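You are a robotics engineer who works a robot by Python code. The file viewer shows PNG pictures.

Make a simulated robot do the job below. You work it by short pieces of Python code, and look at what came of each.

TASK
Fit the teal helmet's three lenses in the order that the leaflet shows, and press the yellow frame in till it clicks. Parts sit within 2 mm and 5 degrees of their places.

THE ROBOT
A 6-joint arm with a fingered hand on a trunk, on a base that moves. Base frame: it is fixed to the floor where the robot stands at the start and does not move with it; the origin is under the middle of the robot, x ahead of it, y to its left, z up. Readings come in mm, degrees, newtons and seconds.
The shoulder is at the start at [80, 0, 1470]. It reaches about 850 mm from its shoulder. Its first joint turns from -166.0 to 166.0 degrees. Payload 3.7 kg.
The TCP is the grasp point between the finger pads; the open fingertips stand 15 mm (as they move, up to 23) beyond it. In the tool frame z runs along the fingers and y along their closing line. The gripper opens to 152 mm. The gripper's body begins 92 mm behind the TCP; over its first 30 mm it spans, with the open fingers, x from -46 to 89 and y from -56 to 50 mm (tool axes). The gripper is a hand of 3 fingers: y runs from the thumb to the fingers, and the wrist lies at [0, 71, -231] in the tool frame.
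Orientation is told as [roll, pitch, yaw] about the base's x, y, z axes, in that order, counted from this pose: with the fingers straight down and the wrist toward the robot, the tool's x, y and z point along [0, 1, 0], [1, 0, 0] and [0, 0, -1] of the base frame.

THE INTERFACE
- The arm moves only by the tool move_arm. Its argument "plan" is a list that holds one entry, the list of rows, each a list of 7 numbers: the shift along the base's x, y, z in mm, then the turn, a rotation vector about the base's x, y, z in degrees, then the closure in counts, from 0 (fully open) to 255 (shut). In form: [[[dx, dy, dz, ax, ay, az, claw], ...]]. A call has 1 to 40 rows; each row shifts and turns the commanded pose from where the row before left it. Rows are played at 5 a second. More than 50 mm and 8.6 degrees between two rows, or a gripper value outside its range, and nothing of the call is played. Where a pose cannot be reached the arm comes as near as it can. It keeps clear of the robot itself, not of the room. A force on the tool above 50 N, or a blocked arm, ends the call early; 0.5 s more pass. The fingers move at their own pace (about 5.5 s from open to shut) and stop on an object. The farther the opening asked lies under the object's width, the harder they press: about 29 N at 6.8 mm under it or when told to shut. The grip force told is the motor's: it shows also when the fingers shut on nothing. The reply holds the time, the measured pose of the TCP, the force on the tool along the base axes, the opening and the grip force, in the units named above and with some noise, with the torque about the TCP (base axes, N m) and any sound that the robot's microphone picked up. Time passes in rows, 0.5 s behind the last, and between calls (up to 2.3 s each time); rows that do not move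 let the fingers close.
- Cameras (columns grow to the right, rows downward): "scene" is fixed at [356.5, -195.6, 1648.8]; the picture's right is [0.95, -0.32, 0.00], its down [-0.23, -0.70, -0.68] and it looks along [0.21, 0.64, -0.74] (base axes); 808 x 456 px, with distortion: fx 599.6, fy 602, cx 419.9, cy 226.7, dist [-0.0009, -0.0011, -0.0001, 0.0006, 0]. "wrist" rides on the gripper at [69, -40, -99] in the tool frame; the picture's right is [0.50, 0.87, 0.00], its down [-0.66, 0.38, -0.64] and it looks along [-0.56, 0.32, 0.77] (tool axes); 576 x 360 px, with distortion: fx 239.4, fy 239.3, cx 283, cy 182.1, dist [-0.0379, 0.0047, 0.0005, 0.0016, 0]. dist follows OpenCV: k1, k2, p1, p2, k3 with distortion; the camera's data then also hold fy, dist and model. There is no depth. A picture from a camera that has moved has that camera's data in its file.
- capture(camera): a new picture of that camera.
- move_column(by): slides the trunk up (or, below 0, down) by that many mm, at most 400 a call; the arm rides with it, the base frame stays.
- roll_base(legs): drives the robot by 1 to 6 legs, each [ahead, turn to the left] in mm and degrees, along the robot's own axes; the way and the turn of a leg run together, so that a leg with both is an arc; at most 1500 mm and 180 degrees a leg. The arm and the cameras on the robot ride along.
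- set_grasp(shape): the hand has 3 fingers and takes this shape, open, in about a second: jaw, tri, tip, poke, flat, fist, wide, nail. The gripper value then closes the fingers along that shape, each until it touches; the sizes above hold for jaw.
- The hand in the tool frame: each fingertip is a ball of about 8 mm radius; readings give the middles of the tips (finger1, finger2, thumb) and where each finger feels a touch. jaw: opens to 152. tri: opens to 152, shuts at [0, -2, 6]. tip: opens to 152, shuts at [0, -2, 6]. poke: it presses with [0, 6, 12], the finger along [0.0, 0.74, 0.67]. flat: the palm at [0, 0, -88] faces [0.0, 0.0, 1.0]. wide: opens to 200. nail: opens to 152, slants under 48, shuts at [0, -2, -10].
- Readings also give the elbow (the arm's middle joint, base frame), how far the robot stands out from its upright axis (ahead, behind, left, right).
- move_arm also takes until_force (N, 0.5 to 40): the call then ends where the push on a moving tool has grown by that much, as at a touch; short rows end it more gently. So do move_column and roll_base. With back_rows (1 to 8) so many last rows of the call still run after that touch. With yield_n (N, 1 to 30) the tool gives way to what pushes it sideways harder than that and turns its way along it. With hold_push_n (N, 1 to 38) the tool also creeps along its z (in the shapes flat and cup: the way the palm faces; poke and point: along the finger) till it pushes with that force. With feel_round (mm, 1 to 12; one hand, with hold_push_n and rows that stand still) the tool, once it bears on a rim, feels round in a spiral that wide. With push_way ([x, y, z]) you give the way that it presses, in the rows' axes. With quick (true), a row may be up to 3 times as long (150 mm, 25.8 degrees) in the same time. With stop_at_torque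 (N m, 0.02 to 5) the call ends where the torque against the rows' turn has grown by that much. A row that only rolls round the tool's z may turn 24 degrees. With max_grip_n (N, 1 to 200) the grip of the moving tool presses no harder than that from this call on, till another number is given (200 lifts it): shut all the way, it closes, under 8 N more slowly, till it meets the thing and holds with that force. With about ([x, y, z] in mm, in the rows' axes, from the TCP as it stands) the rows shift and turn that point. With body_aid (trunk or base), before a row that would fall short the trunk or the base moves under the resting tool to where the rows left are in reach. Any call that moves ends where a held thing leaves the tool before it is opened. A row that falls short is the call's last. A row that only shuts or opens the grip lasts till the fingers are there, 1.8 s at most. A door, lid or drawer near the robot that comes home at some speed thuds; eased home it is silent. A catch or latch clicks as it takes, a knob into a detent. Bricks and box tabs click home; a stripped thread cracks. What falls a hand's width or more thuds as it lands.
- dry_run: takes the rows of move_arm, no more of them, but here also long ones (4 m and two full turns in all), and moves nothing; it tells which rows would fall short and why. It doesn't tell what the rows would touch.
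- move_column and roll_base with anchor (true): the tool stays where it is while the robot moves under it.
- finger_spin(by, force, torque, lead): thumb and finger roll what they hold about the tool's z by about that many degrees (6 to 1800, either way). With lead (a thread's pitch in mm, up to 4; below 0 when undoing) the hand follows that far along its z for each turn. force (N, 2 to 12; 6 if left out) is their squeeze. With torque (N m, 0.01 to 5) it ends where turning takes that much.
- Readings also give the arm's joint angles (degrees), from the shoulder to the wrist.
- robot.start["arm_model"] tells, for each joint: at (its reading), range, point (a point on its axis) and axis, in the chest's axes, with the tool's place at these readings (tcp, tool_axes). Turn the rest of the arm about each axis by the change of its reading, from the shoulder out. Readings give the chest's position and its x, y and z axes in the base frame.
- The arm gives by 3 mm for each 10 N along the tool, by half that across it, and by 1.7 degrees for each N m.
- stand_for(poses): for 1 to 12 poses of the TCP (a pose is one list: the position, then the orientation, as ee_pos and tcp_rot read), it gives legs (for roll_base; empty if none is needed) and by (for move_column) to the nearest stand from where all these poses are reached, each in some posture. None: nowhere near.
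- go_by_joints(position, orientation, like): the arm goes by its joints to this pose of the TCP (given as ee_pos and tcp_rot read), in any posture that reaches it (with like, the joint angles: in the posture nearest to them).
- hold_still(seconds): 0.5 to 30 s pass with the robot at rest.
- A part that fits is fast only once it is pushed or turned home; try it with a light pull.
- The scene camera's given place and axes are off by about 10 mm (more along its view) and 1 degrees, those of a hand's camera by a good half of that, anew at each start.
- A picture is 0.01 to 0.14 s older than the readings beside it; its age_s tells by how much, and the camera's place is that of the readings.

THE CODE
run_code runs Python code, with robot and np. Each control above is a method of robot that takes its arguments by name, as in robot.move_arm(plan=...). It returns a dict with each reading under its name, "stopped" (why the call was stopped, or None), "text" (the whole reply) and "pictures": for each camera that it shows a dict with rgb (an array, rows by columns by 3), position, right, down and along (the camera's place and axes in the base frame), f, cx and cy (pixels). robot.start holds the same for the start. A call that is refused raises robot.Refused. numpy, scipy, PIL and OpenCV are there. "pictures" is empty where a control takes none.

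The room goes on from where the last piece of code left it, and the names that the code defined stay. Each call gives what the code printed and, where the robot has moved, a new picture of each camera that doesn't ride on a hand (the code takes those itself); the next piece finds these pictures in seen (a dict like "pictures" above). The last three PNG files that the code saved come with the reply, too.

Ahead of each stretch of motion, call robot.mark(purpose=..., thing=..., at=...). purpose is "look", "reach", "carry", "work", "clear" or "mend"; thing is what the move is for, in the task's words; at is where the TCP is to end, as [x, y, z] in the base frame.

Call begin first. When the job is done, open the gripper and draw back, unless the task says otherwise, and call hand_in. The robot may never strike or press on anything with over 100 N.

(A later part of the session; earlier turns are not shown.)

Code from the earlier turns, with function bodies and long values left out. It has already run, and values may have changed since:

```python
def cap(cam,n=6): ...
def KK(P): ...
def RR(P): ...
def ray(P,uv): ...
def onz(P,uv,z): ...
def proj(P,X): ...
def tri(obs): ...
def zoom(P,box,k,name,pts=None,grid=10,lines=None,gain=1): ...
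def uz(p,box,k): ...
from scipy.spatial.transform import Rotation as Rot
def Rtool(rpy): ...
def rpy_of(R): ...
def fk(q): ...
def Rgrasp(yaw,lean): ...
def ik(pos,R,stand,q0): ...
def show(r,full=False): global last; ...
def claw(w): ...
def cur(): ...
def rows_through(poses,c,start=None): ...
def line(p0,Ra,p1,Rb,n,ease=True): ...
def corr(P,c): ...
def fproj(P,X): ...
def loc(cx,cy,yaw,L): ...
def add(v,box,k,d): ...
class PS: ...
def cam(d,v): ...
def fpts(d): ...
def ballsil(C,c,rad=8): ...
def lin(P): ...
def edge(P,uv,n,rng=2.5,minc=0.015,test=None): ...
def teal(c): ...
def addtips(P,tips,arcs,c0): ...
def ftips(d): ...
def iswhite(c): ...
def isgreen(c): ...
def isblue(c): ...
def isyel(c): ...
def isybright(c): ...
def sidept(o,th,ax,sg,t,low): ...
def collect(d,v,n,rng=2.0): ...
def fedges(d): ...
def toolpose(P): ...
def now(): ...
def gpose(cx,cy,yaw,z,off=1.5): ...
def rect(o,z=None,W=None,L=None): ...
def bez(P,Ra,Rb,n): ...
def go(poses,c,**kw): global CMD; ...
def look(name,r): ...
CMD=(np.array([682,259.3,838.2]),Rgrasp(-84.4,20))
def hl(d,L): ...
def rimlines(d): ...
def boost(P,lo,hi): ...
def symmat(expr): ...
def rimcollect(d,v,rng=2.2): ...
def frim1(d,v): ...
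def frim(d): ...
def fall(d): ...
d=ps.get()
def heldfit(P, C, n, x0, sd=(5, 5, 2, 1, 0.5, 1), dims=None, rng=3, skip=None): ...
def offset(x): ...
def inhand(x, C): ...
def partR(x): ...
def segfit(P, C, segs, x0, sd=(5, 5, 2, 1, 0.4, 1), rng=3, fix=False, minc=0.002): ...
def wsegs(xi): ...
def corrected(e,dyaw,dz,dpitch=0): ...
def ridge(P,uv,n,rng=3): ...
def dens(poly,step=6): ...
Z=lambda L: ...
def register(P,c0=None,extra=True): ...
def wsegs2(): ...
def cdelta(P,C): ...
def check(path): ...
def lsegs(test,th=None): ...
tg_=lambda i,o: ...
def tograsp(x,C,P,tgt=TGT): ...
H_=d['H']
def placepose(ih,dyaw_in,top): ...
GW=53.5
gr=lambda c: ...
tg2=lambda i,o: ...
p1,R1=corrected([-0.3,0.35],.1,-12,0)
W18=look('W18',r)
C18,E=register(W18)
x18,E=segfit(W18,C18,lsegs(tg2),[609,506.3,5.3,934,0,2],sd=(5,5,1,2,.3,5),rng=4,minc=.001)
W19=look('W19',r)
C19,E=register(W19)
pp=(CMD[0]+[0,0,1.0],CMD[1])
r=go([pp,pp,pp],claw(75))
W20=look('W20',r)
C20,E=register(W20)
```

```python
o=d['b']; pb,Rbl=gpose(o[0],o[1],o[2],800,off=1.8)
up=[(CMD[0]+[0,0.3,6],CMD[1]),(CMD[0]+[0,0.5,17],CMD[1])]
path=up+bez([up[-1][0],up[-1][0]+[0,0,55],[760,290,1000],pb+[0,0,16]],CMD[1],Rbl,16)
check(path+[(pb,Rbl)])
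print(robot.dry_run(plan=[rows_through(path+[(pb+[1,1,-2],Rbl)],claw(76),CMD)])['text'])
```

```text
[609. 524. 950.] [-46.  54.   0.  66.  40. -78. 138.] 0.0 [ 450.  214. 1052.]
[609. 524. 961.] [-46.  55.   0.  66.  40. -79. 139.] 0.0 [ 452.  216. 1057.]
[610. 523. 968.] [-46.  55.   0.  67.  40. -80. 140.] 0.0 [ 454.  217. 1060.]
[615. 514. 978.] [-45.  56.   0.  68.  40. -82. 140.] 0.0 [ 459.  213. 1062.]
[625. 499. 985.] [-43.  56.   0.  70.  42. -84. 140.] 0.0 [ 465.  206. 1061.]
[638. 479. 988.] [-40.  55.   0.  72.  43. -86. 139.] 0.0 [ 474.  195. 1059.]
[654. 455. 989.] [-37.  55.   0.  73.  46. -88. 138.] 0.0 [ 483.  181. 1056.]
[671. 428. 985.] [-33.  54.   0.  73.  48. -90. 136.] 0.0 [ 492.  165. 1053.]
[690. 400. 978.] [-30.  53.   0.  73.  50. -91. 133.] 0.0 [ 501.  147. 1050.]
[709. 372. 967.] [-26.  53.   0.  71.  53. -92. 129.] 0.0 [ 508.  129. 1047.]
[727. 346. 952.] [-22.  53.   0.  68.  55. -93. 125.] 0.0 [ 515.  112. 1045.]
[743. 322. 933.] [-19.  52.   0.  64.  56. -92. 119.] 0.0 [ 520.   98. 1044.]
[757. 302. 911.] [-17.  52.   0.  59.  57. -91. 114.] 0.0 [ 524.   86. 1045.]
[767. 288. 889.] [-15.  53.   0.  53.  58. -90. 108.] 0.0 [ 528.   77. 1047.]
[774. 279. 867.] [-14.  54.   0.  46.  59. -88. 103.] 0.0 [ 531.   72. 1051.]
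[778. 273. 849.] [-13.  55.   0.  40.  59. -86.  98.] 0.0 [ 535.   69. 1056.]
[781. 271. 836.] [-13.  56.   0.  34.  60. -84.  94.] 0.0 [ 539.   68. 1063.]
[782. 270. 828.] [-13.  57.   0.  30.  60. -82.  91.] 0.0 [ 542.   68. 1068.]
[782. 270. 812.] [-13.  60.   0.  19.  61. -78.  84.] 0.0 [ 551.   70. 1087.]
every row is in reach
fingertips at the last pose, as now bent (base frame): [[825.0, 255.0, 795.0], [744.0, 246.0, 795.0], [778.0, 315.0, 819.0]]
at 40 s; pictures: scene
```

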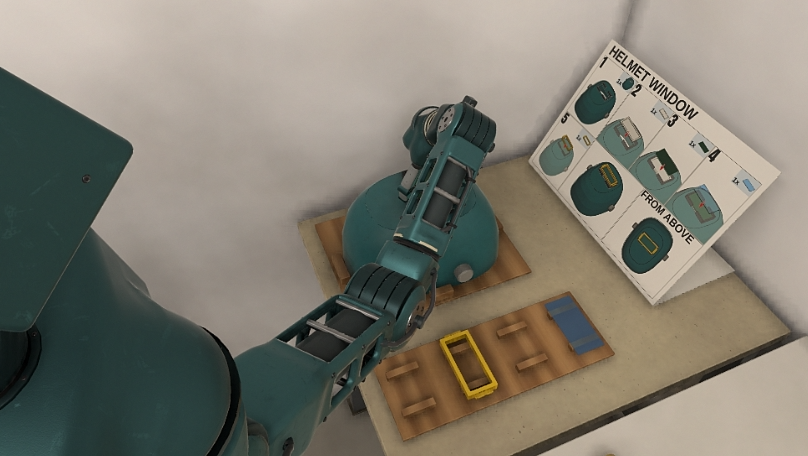

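```python
robot.mark(purpose='reach',thing='blue lens',at=pb.tolist())
path=up+bez([up[-1][0],up[-1][0]+[0,0,55],[760,290,1000],pb+[0,0,46]],CMD[1],Rbl,14)
r=go(path,claw(75))
r=robot.move_column(by=-30); show(r); CMD=(CMD[0]+[0,0,-30],CMD[1])
W21=look('W21',r); C21=corr(W21,d['cw'])
tb_=lambda i,o:i[2]>i[0]*1.1 and o[0]>o[2]
x21,E=segfit(W21,C21,lsegs(tb_,1.2),[*d['b'][:4],0,0],sd=(5,5,2,2,.1,.2),rng=5); print(inhand(x21,C21))
zoom(W21,(130,40,500,300),4,'a.png',grid=20,gain=1.3,pts=E[:,4:6])
```

```text
clock: 43.4
ee_pos: [781.1, 269.6, 858.0]
tcp_rot: [0.0, 20.0, -84.2]
force: [0.6, 0.4, -0.7]
torque: [0.0, -0.04, 0.0]
width: 74.8
finger_force: 0.0
shape: jaw
fingertips: [[39.8, 23.3, 6.2], [-40.2, 23.6, 6.3], [0.1, -44.6, 6.2]]
joint angles: [-12.5, 55.8, 0.0, 38.9, 59.5, -86.5, 97.5]
joints allow a turn about the tool's z of: [60.0, -10.0]
chest position: [164.7, 0.5, 1225.1]
clock: 44.4
ee_pos: [782.0, 269.3, 828.1]
tcp_rot: [0.1, 20.0, -84.1]
force: [0.8, 0.2, -0.1]
torque: [0.01, 0.01, 0.01]
width: 74.8
finger_force: 0.1
shape: jaw
fingertips: [[39.8, 23.3, 6.2], [-40.2, 23.6, 6.3], [0.1, -44.6, 6.2]]
joint angles: [-12.5, 55.7, 0.0, 39.4, 59.5, -86.7, 97.8]
chest position: [163.3, 0.5, 1195.4]
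W21 cam tcp [781.2 270.7 830.2] [  0.09  20.   -84.04] cmd [782.  269.5 828.1]
fit [783.27 253.28   5.43 801.63   0.03   0.13] rms 0.12 [(18, -0.03), (11, 0.02), (15, 0.02), (11, -0.04)]
[ 0.26523741 26.2836274  20.8018509 ]
at 44 s; pictures: scene, a.png
```

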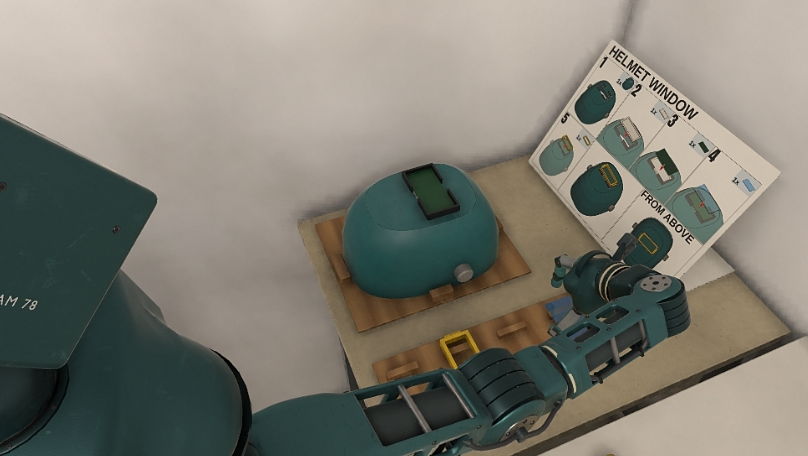

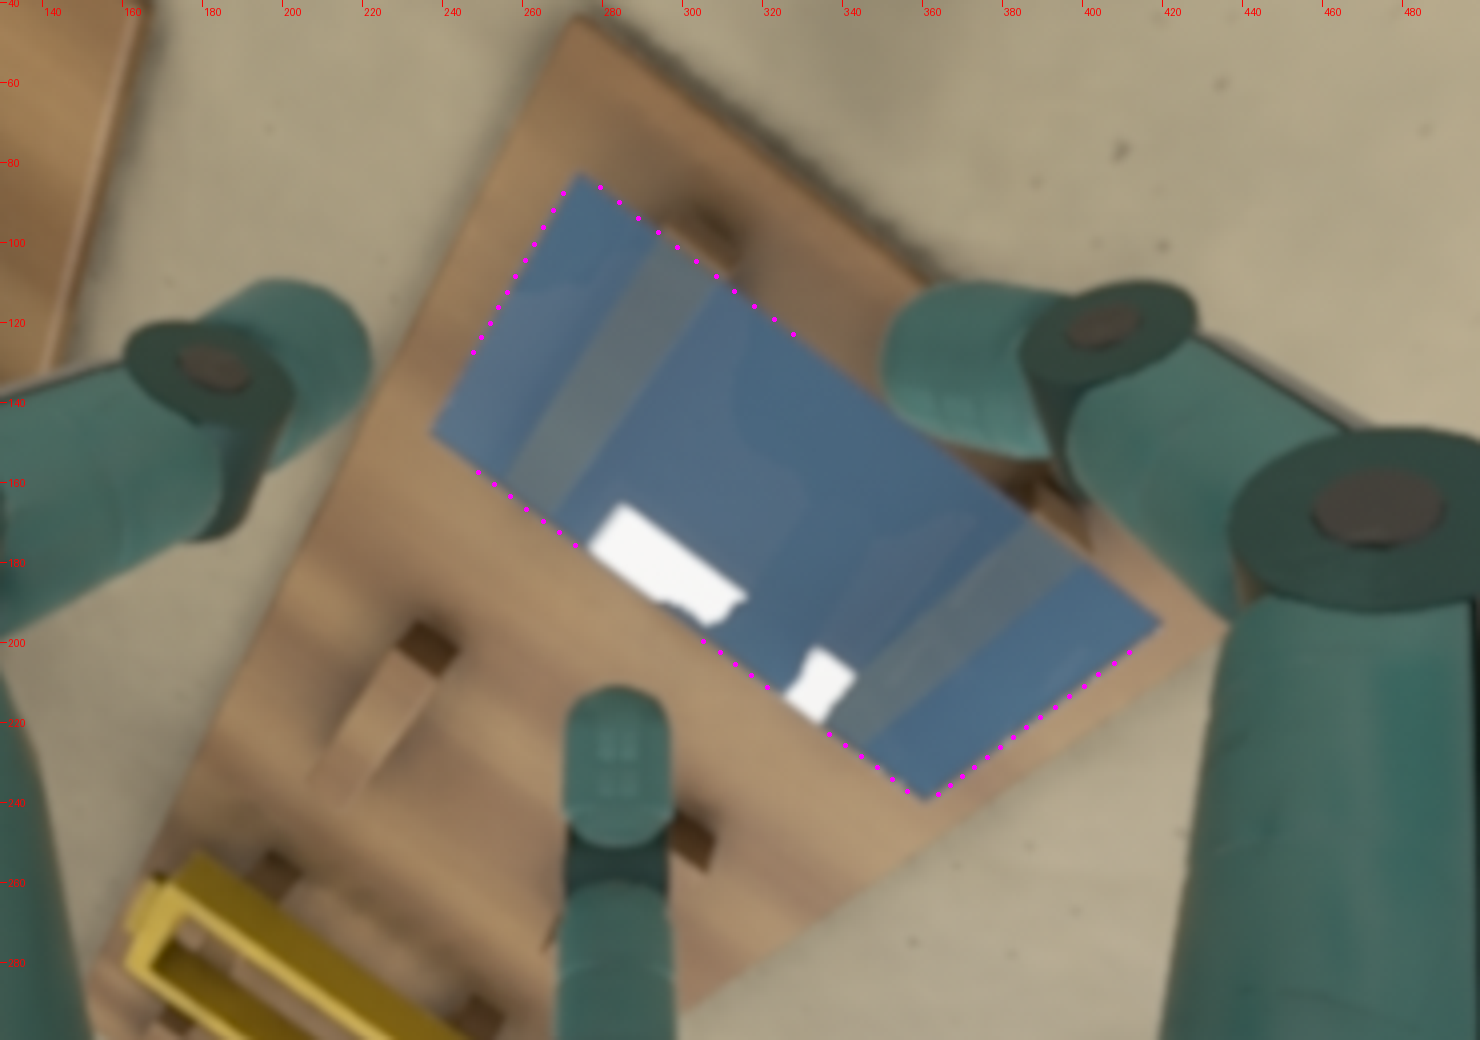

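```python
TB=np.array([-0.7,19.1,5.4])
p1,R1=tograsp(x21,C21,W21,TB); p1=p1+[-.7,.3,.5]
r=go(line(*CMD,p1,R1,4),claw(72))
W22=look('W22',r); C22=corr(W22,d['cw'])
x22,E=segfit(W22,C22,lsegs(tb_,1.2),x21,sd=(5,5,2,2,.1,.2),rng=5); print(inhand(x22,C22))
```

```text
dyaw -0.5263154220480892
clock: 45.4
ee_pos: [782.1, 269.4, 809.7]
tcp_rot: [0.0, 19.9, -84.6]
force: [-0.2, -0.5, -0.9]
torque: [0.0, 0.0, 0.01]
width: 71.5
finger_force: 0.1
shape: jaw
fingertips: [[37.9, 22.1, 5.4], [-38.2, 21.7, 5.4], [0.0, -44.6, 5.7]]
joint angles: [-12.5, 56.2, 0.0, 34.7, 59.7, -84.1, 94.4]
joints allow a turn about the tool's z of: [60.0, -10.0]
chest position: [163.6, 0.6, 1195.5]
W22 cam tcp [783.1 269.6 813. ] [  0.03  19.95 -84.51] cmd [782.5 268.5 811.6]
fit [784.2  252.36   5.52 801.59   0.07   0.1 ] rms 0.15 [(21, -0.02), (6, 0.02), (14, 0.01), (20, -0.02)]
[-0.54256647 20.09616431  4.88486333]
at 45 s; pictures: scene
```

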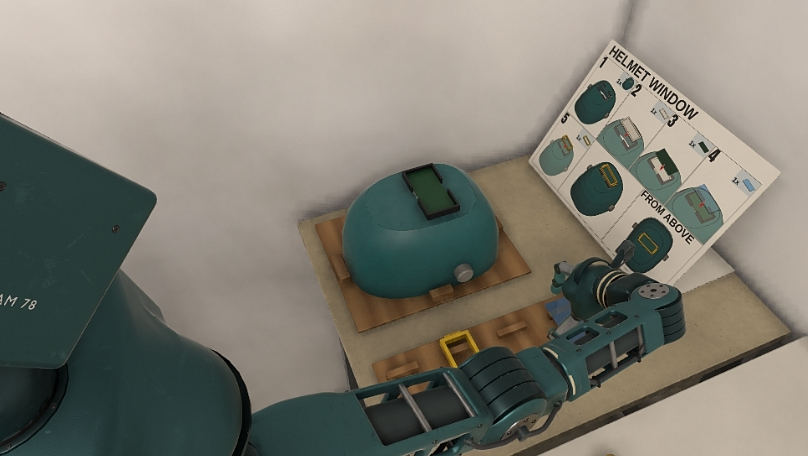

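```python
GW=55
p1=CMD[0]+CMD[1]@(inhand(x22,C22)-TB)
r=go([(p1,CMD[1])]*5,[claw(71),claw(GW),claw(GW),claw(GW),claw(GW)])
W23=look('W23',r); C23=corr(W23,d['cw'])
x23,E=segfit(W23,C23,lsegs(tb_,1.2),x22,sd=(5,5,2,2,.3,.5),rng=5); print(inhand(x23,C23))
zoom(W23,(200,55,440,275),5,'a.png',gain=1.3,pts=E[:,4:6])
```

```text
clock: 47.2
ee_pos: [783.5, 268.2, 811.6]
tcp_rot: [0.0, 19.9, -84.5]
force: [0.5, 0.5, -0.8]
mean force: [-0.31, -0.24, 0.33]
torque: [-0.01, -0.06, 0.0]
width: 54.9
finger_force: 0.1
shape: jaw
fingertips: [[32.4, 18.9, 6.4], [-32.0, 18.9, 7.1], [-0.8, -35.1, 5.7]]
touch: [[26.6, 19.3, 7.7], [-25.0, 18.4, 6.4], -]
joint angles: [-12.3, 56.2, 0.0, 34.8, 59.7, -84.3, 94.3]
joints allow a turn about the tool's z of: [60.0, -10.0]
chest position: [163.5, 0.5, 1195.5]
W23 cam tcp [782.9 268.2 811.6] [  0.03  19.92 -84.52] cmd [782.8 267.4 811.8]
fit [783.49 253.82   5.45 799.97   0.17   0.04] rms 0.28 [(20, -0.01), (6, 0.02), (15, 0.12), (21, -0.02)]
[-0.78479641 17.50077993  6.0683873 ]
at 47 s; pictures: scene, a.png
```

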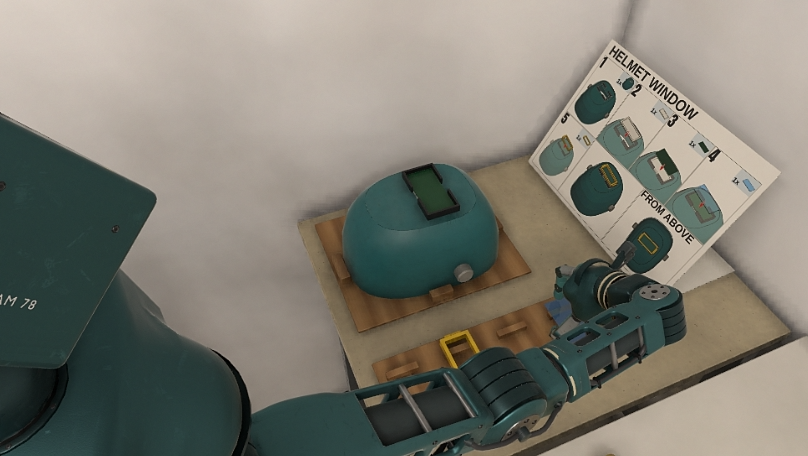

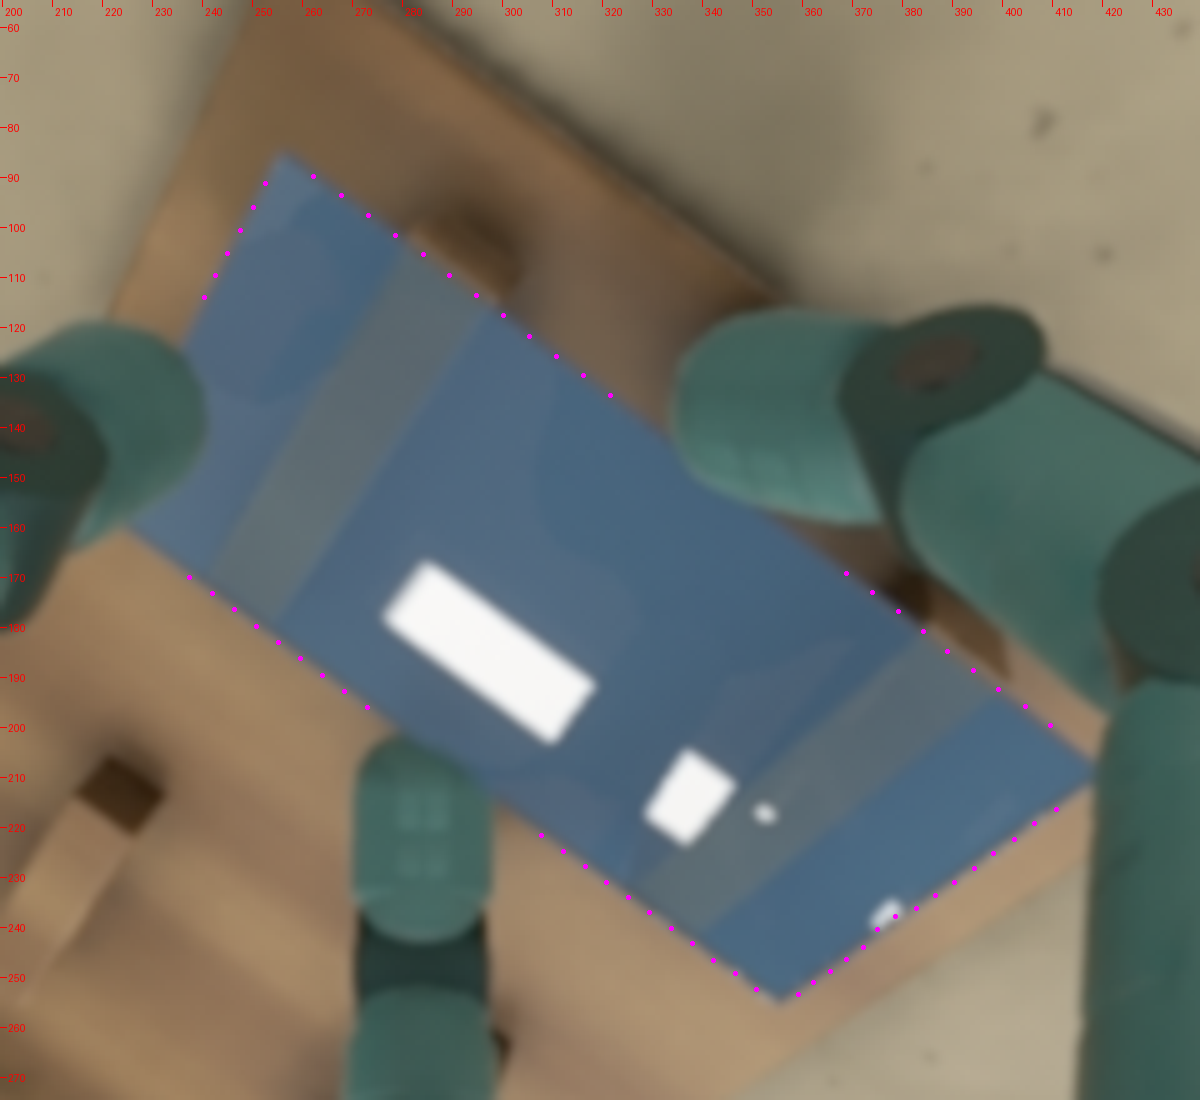

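```python
robot.mark(purpose='carry',thing='blue lens',at=[609,523,945])
r=go([(CMD[0]+[0,0,z],CMD[1]) for z in (3,9,17,25)],claw(GW))
W24=look('W24',r); C24=corr(W24,d['cw'])
x24,E=segfit(W24,C24,lsegs(tb_,1.2),x23+[0,0,0,25,0,0],sd=(5,5,2,2,.3,2),rng=5); ih=inhand(x24,C24); print(ih)
zoom(W24,(200,55,440,275),4,'b.png',gain=1.3,pts=E[:,4:6])
if np.linalg.norm(ih-[-.8,17.5,6])<1.5 and abs(x24[5])<3:
    ph,Rh=placepose(ih,0,28); ph=ph+[1.2,.7,0]
    r=go(bez([CMD[0],CMD[0]+[0,0,160],ph+[30,-50,55],ph],CMD[1],Rh,17),claw(GW))
    W25=look('W25',r); C25,E=register(W25)
    tb2=lambda i,o:i[2]/i[1]>o[2]/o[1]*1.04
    x25,E=segfit(W25,C25,lsegs(tb2,1.2),[609,506.3,5.3,950.8,0,0],sd=(5,5,2,2,.3,3),rng=5,minc=.001); print(inhand(x25,C25)); e25=offset(x25)
    zoom(boost(W25,0,160),(200,55,440,275),6,'a.png',gain=1.4,pts=E[:,4:6])
```

```text
clock: 48.5
ee_pos: [781.4, 268.1, 836.2]
tcp_rot: [0.0, 20.0, -84.6]
force: [-0.1, 0.0, 0.1]
torque: [-0.01, 0.02, 0.0]
width: 55.2
finger_force: 0.0
shape: jaw
fingertips: [[31.6, 17.4, 5.9], [-31.6, 18.0, 6.1], [-0.8, -35.1, 5.7]]
touch: [[25.1, 18.3, 6.4], [-25.6, 18.1, 6.8], -]
joint angles: [-12.4, 55.3, 0.0, 42.0, 59.3, -87.5, 99.9]
joints allow a turn about the tool's z of: [60.0, -10.0]
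chest position: [163.5, 0.6, 1195.4]
W24 cam tcp [782.1 267.1 836.9] [  0.04  19.93 -84.57] cmd [782.8 267.4 836.8]
fit [782.58 252.7    5.81 825.59   0.29  -0.43] rms 0.14 [(19, -0.03), (6, 0.03), (15, 0.03), (21, -0.02)]
[-0.89464824 17.37907972  5.74679834]
clock: 52.4
ee_pos: [609.6, 522.6, 961.0]
tcp_rot: [0.0, 20.0, -84.6]
force: [1.0, -0.6, 0.3]
torque: [0.0, -0.03, 0.02]
width: 54.4
finger_force: 0.0
shape: jaw
fingertips: [[31.5, 17.7, 5.9], [-31.6, 18.0, 6.1], [-0.8, -35.1, 5.7]]
touch: [[25.6, 18.4, 5.9], [-25.8, 17.2, 6.5], -]
joint angles: [-44.8, 55.5, 0.0, 70.0, 42.5, -80.9, 140.5]
joints allow a turn about the tool's z of: [30.0, -60.0]
chest position: [163.6, 0.6, 1195.5]
W25 cam tcp [608.4 523.6 961.4] [ -0.06  19.94 -84.6 ] cmd [609.6 521.4 962.1]
reg [ 0.14  0.62 -0.89  0.03 -0.07 -0.  ] 56 rms 0.11
fit [609.16 507.44   6.27 952.24  -1.63  -1.74] rms 0.31 [(19, 0.11), (6, -0.09), (12, -0.1), (20, 0.05)]
[-0.13137089 16.97791381  4.15173203]
in pocket frame: dx,dy,top over floor [ 0.4   1.16 29.46] dyaw 0.97
at 52 s; pictures: scene, b.png, a.png
```

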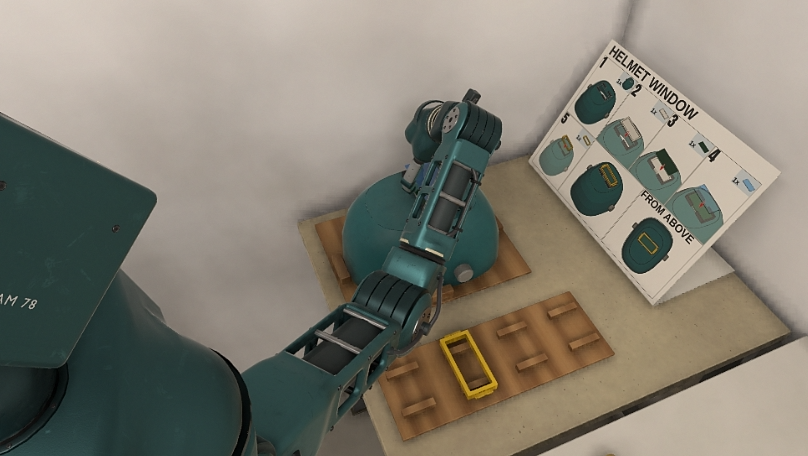

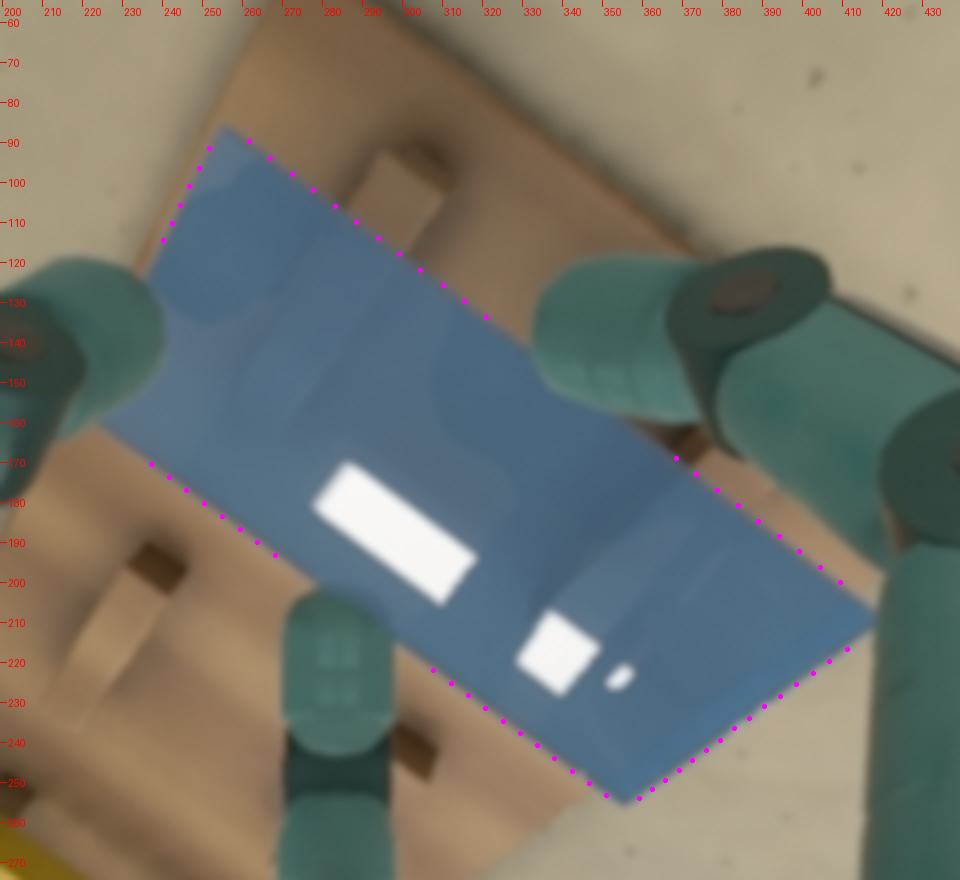

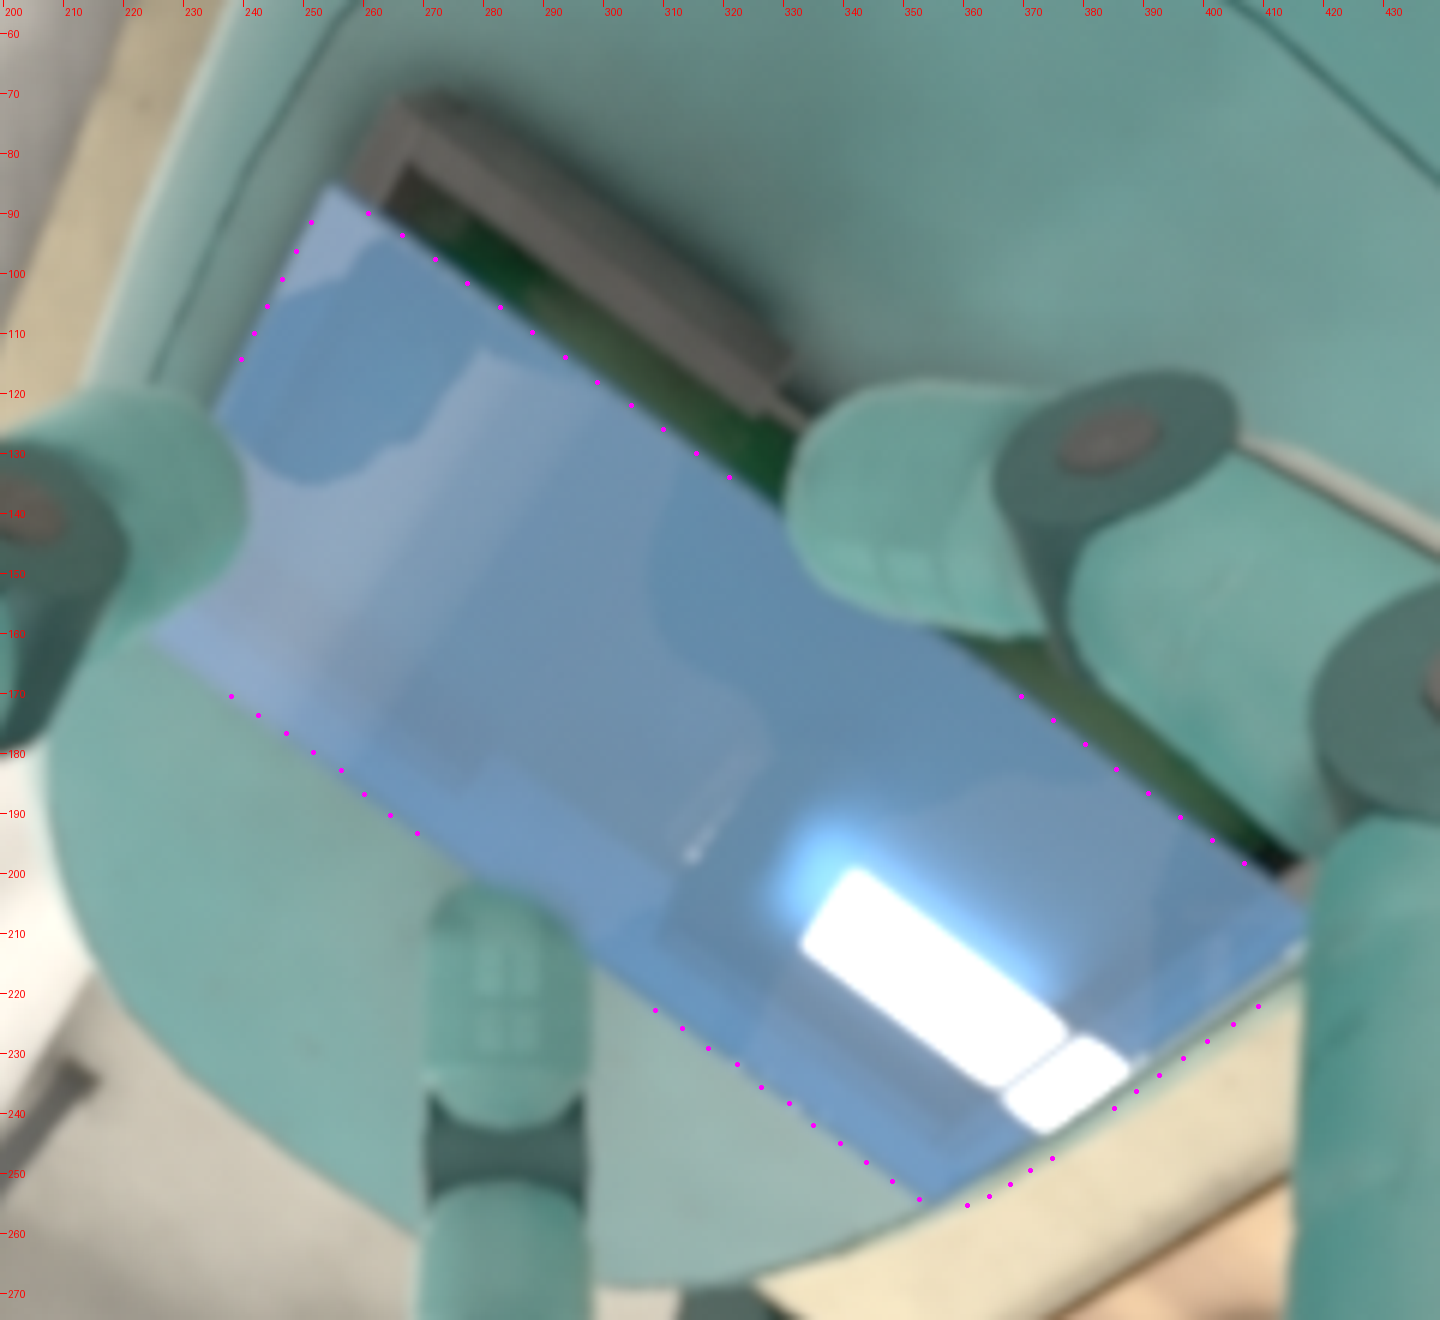

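```python
def carryover(x,Ca,Cb):
    M=RR(Cb).T@RR(Ca); c=Cb['position']+M@(x[[0,1,3]]-Ca['position']); a=Rot.from_matrix(M@partR(x)).as_euler('yxz',degrees=True)
    return np.array([c[0],c[1],a[2],c[2],a[0],a[1]])
xi_=carryover(x24,C24,C25); print(xi_); offset(xi_)
def chroma(P,w):
    Q=dict(P); L=lin(P); g=L@np.array(w); Q['lin']=np.repeat((g-g.min()+.01)[...,None],3,2); return Q
tb3=lambda i,o:i[0]>o[0]
x25,E=segfit(chroma(W25,[0,-1,1]),C25,lsegs(tb3,1.2),xi_,sd=(2,2,1,2,.3,1),rng=2,minc=.001); print(inhand(x25,C25)); e25=offset(x25)
```

```text
[608.38570199 507.53462842   5.82824921 950.60166348   0.41415825  -0.494034  ]
in pocket frame: dx,dy,top over floor [-0.36  1.32 27.82] dyaw 0.53
fit [608.13 507.8    5.84 950.35  -0.21  -0.76] rms 0.17 [(20, 0.03), (6, -0.03), (12, 0.01), (22, 0.02)]
[-1.11965791 17.19181185  6.08015524]
in pocket frame: dx,dy,top over floor [-0.59  1.61 27.57] dyaw 0.54
at 52 s; pictures: none, as the robot has not moved
```

```python
p1,R1=corrected([-0.6,1.3],.45,-10.5,-.4)
r=go(line(*CMD,p1,R1,4),claw(GW))
W26=look('W26',r); C26,E=register(W26)
xi_=carryover(x25,C25,C26); offset(xi_)
x26,E=segfit(chroma(W26,[0,-1,1]),C26,lsegs(tb3,1.2),xi_,sd=(2,2,1,2,.3,1),rng=2,minc=.001); print(inhand(x26,C26)); e26=offset(x26)
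```

```text
clock: 53.5
ee_pos: [609.2, 519.6, 950.7]
tcp_rot: [0.1, 20.0, -84.7]
force: [0.0, 0.7, 0.4]
torque: [-0.01, -0.01, 0.01]
width: 54.4
finger_force: 0.1
shape: jaw
fingertips: [[31.9, 18.3, 5.4], [-31.0, 18.2, 5.7], [-0.8, -35.1, 5.7]]
touch: [[25.9, 17.9, 6.0], [-25.1, 17.2, 5.8], -]
joint angles: [-44.5, 54.0, 0.0, 70.6, 42.8, -80.4, 139.8]
joints allow a turn about the tool's z of: [30.0, -60.0]
chest position: [163.5, 0.7, 1195.4]
W26 cam tcp [608.4 520.2 952.5] [  0.12  20.05 -84.57] cmd [610.5 520.1 951.7]
reg [ 0.61 -0.19  0.3   0.05  0.02 -0.02] 55 rms 0.24
in pocket frame: dx,dy,top over floor [-0.96 -1.59 17.19] dyaw 0.46
fit [608.29 504.64   5.36 939.93  -0.86  -0.61] rms 0.19 [(20, 0.04), (6, -0.03), (12, 0.03), (22, 0.02)]
[-0.88391567 17.16682256  6.13555506]
in pocket frame: dx,dy,top over floor [-0.73 -1.55 17.15] dyaw 0.06
at 54 s; pictures: scene
```

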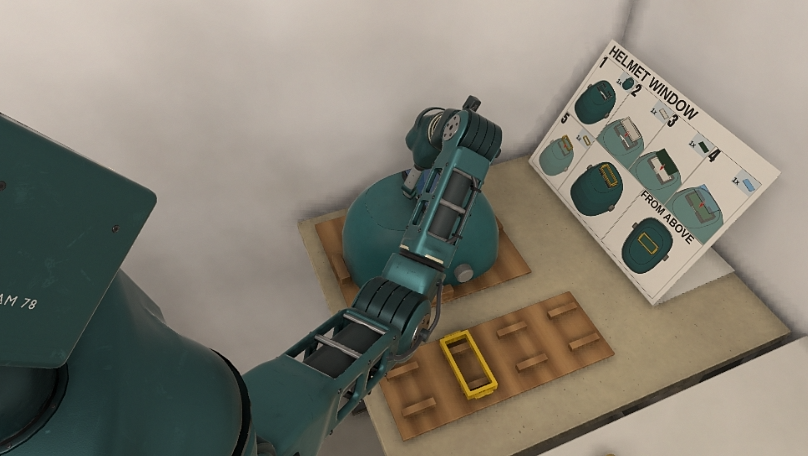

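```python
p1,R1=corrected([-0.9,-1.5],.15,-1,0)
r=go(line(*CMD,p1,R1,3),claw(GW))
W27=look('W27',r); C27,E=register(W27)
xi_=carryover(x25,C25,C27); offset(xi_)
x27,E=segfit(chroma(W27,[0,-1,1]),C27,lsegs(tb3,1.2),xi_,sd=(2,2,1,2,.3,1),rng=2,minc=.001); print(inhand(x27,C27)); e27=offset(x27)
zoom(boost(W27,0,160),(200,55,440,275),5,'a.png',gain=1.4,pts=E[:,4:6],lines=[fproj(C27,L) for L in rimlines(d)])
```

```text
clock: 54.6
ee_pos: [610.5, 521.8, 950.8]
tcp_rot: [0.0, 20.0, -85.1]
force: [-0.6, -0.3, -0.1]
torque: [-0.03, 0.01, -0.01]
width: 54.8
finger_force: 0.1
shape: jaw
fingertips: [[31.9, 18.3, 5.4], [-31.0, 18.2, 5.7], [-0.8, -35.1, 5.7]]
touch: [[25.9, 18.6, 6.2], [-25.1, 18.5, 6.2], -]
joint angles: [-44.6, 54.3, 0.0, 69.8, 42.4, -79.7, 139.8]
joints allow a turn about the tool's z of: [30.0, -60.0]
chest position: [163.6, 0.6, 1195.5]
W27 cam tcp [610.5 520.8 950.9] [ -0.04  19.88 -85.09] cmd [611.3 521.6 950.7]
reg [-0.94 -0.28 -0.12 -0.04  0.03  0.01] 54 rms 0.2
in pocket frame: dx,dy,top over floor [ 0.69  0.29 16.29] dyaw -0.01
fit [609.84 506.66   5.13 939.24   0.53  -0.5 ] rms 0.12 [(20, -0.02), (6, 0.02), (12, 0.03), (22, -0.01)]
[-0.79978905 17.10357655  5.93380911]
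in pocket frame: dx,dy,top over floor [ 1.01  0.32 16.46] dyaw -0.17
at 55 s; pictures: scene, a.png
```

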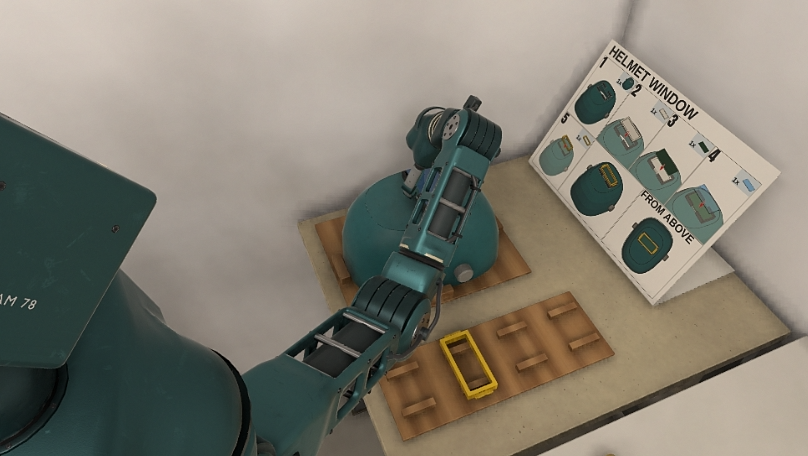

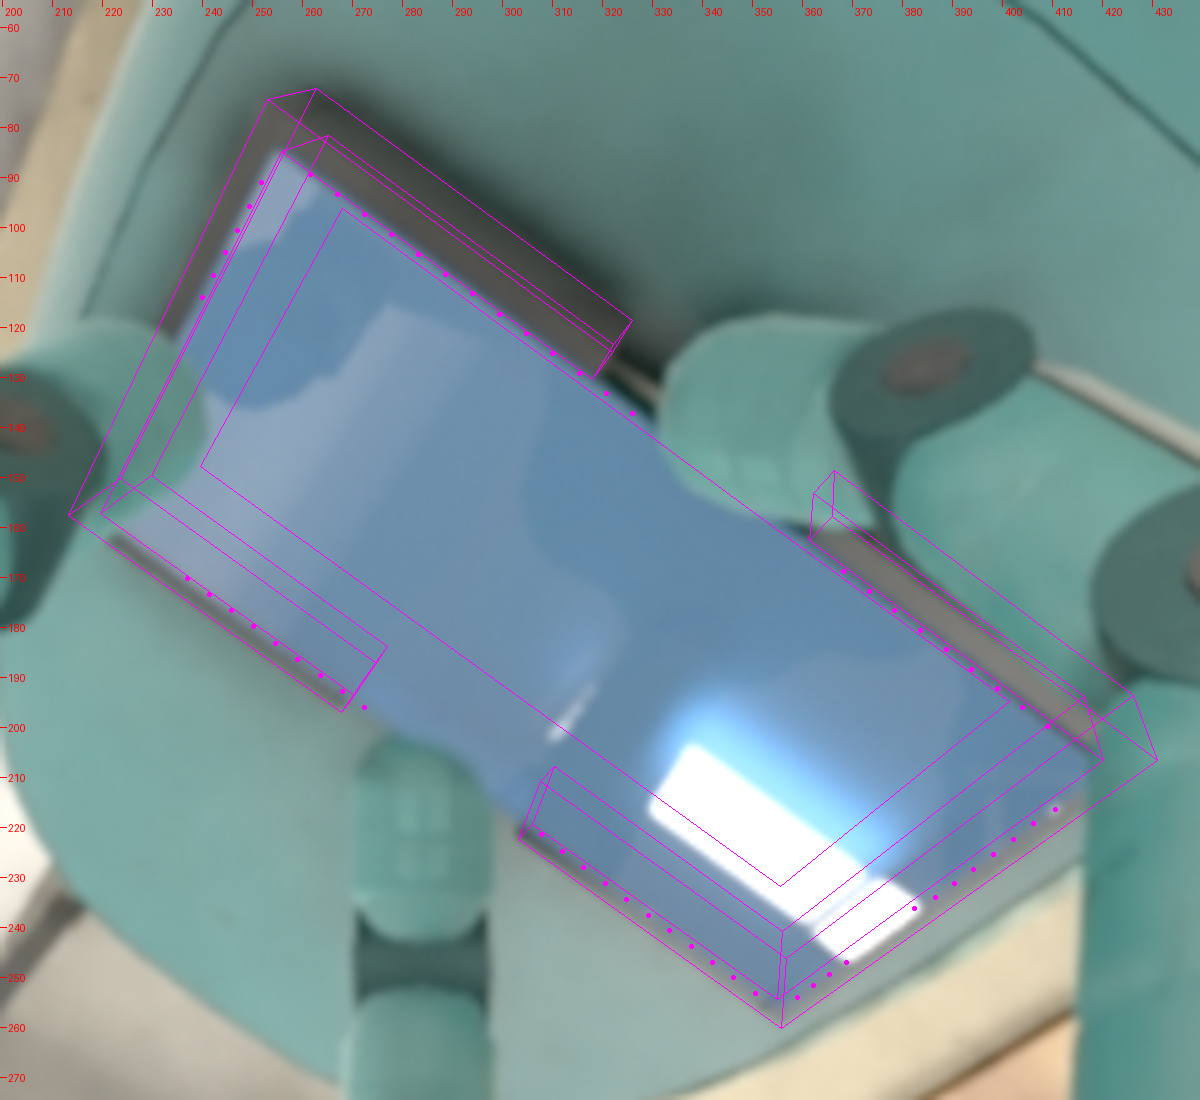

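```python
pa=corrected([0.5,0.2],0,-.4,0); pz=(pa[0]+[0,0,-5.4],pa[1])
r=go([pa]+line(*pa,*pz,5,ease=False),claw(GW),until_force=3)
W28=look('W28',r); C28,E=register(W28)
xi_=carryover(x25,C25,C28); offset(xi_)
x28,E=segfit(chroma(W28,[0,-1,1]),C28,lsegs(tb3),xi_,sd=(2,2,1,2,.3,3),rng=3,minc=.001); print(inhand(x28,C28)); e28=offset(x28)
zoom(boost(W28,0,160),(200,55,440,275),6,'a.png',gain=1.4)
```

```text
clock: 56.0
ee_pos: [609.4, 521.6, 945.3]
tcp_rot: [0.0, 20.0, -85.1]
force: [-0.4, 0.4, 0.2]
torque: [0.0, 0.02, 0.01]
width: 54.8
finger_force: 0.0
shape: jaw
fingertips: [[30.4, 18.1, 6.6], [-32.3, 18.0, 6.1], [-0.8, -35.1, 5.7]]
touch: [[25.0, 17.8, 5.6], [-26.7, 18.3, 5.8], -]
joint angles: [-44.7, 53.8, 0.0, 69.7, 42.5, -79.2, 139.4]
joints allow a turn about the tool's z of: [30.0, -60.0]
chest position: [163.5, 0.7, 1195.5]
W28 cam tcp [611.  521.9 947. ] [ -0.02  20.   -85.06] cmd [610.8 521.4 944.9]
reg [-0.41  0.66  1.28 -0.06  0.03 -0.04] 53 rms 0.28
in pocket frame: dx,dy,top over floor [ 0.18  0.37 11.44] dyaw -0.04
fit [609.28 506.64   5.14 934.28  -0.3    0.65] rms 0.2 [(20, 0.0), (6, 0.0), (12, -0.05)]
[-0.8482266  17.18800868  6.01391976]
in pocket frame: dx,dy,top over floor [ 0.45  0.35 11.5 ] dyaw -0.16
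at 56 s; pictures: scene, a.png
```

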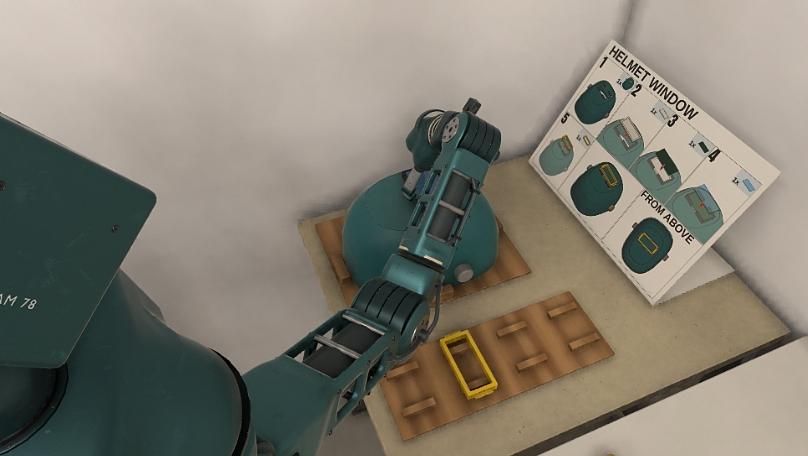

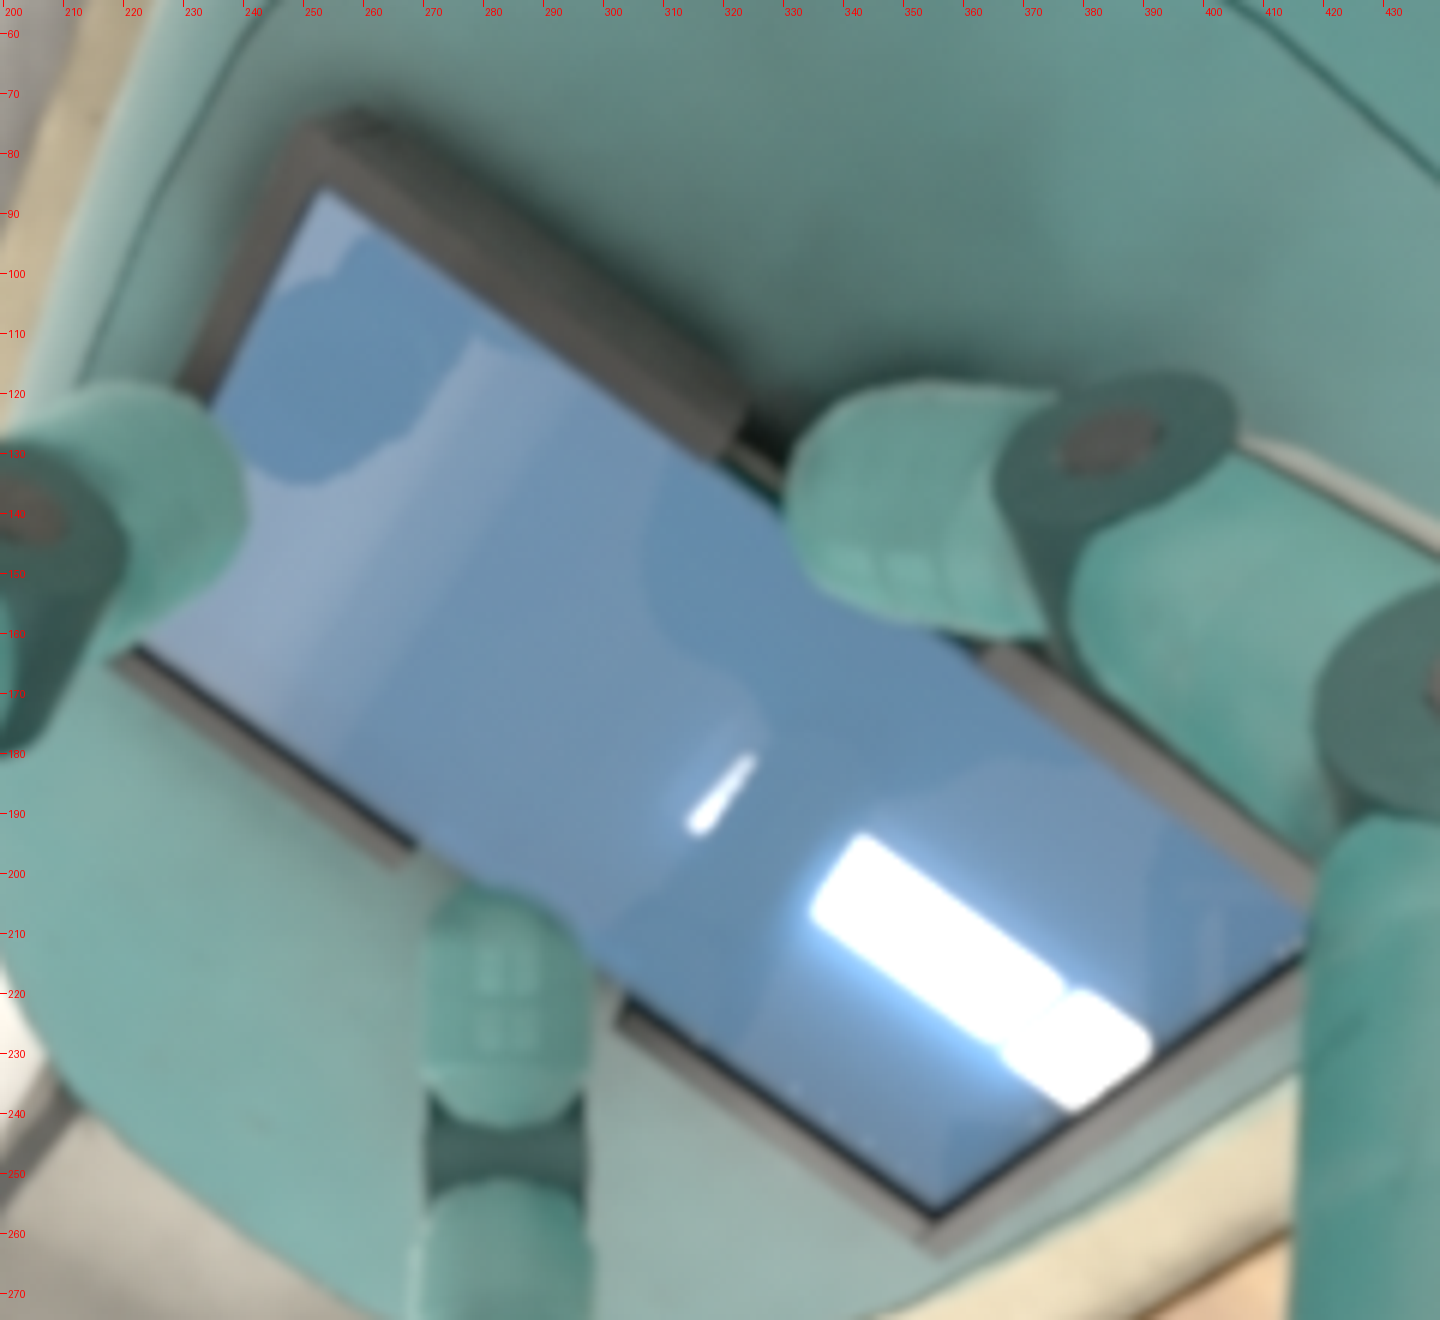

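```python
robot.mark(purpose='clear',thing='blue lens',at=(CMD[0]+[0,0,17]).tolist())
pp=(CMD[0]+[-.2,0,-.3],CMD[1])
r=go([pp,pp,pp],claw(70))
W29=look('W29',r); C29,E=register(W29)
x29,E=segfit(chroma(W29,[0,-1,1]),C29,lsegs(tb3),[*H_[:3],H_[3]+7.3,0,0],sd=(2,2,1,2,.3,3),rng=3,minc=.001); offset(x29)
zoom(boost(W29,0,160),(200,55,440,275),6,'a.png',gain=1.4,lines=[fproj(C29,rect([*H_[:3],H_[3]+7.3,50.65,107.7]))])
```

```text
clock: 57.4
ee_pos: [609.4, 522.1, 943.9]
tcp_rot: [0.2, 20.0, -85.0]
force: [0.3, 0.6, 2.5]
mean force: [-0.31, 0.57, 1.17]
torque: [-0.02, -0.02, 0.01]
width: 68.8
finger_force: 0.0
shape: jaw
fingertips: [[36.1, 21.1, 5.8], [-36.1, 20.4, 6.0], [0.2, -43.0, 5.1]]
touch: [[35.0, 24.5, 15.9], [-34.4, 25.1, 16.3], -]
joint angles: [-44.7, 53.7, 0.0, 69.7, 42.5, -79.1, 139.3]
joints allow a turn about the tool's z of: [30.0, -60.0]
chest position: [163.3, 0.5, 1195.5]
W29 cam tcp [610.8 522.  946.4] [  0.08  20.02 -85.04] cmd [610.6 521.4 944.6]
reg [-0.38  0.47  1.38 -0.01  0.02 -0.01] 53 rms 0.24
fit [609.01 505.81   5.09 930.22  -0.06   0.57] rms 0.26 [(21, -0.0), (7, 0.0), (15, 0.07)]
in pocket frame: dx,dy,top over floor [ 0.1  -0.45  7.44] dyaw -0.21
at 57 s; pictures: scene, a.png
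```

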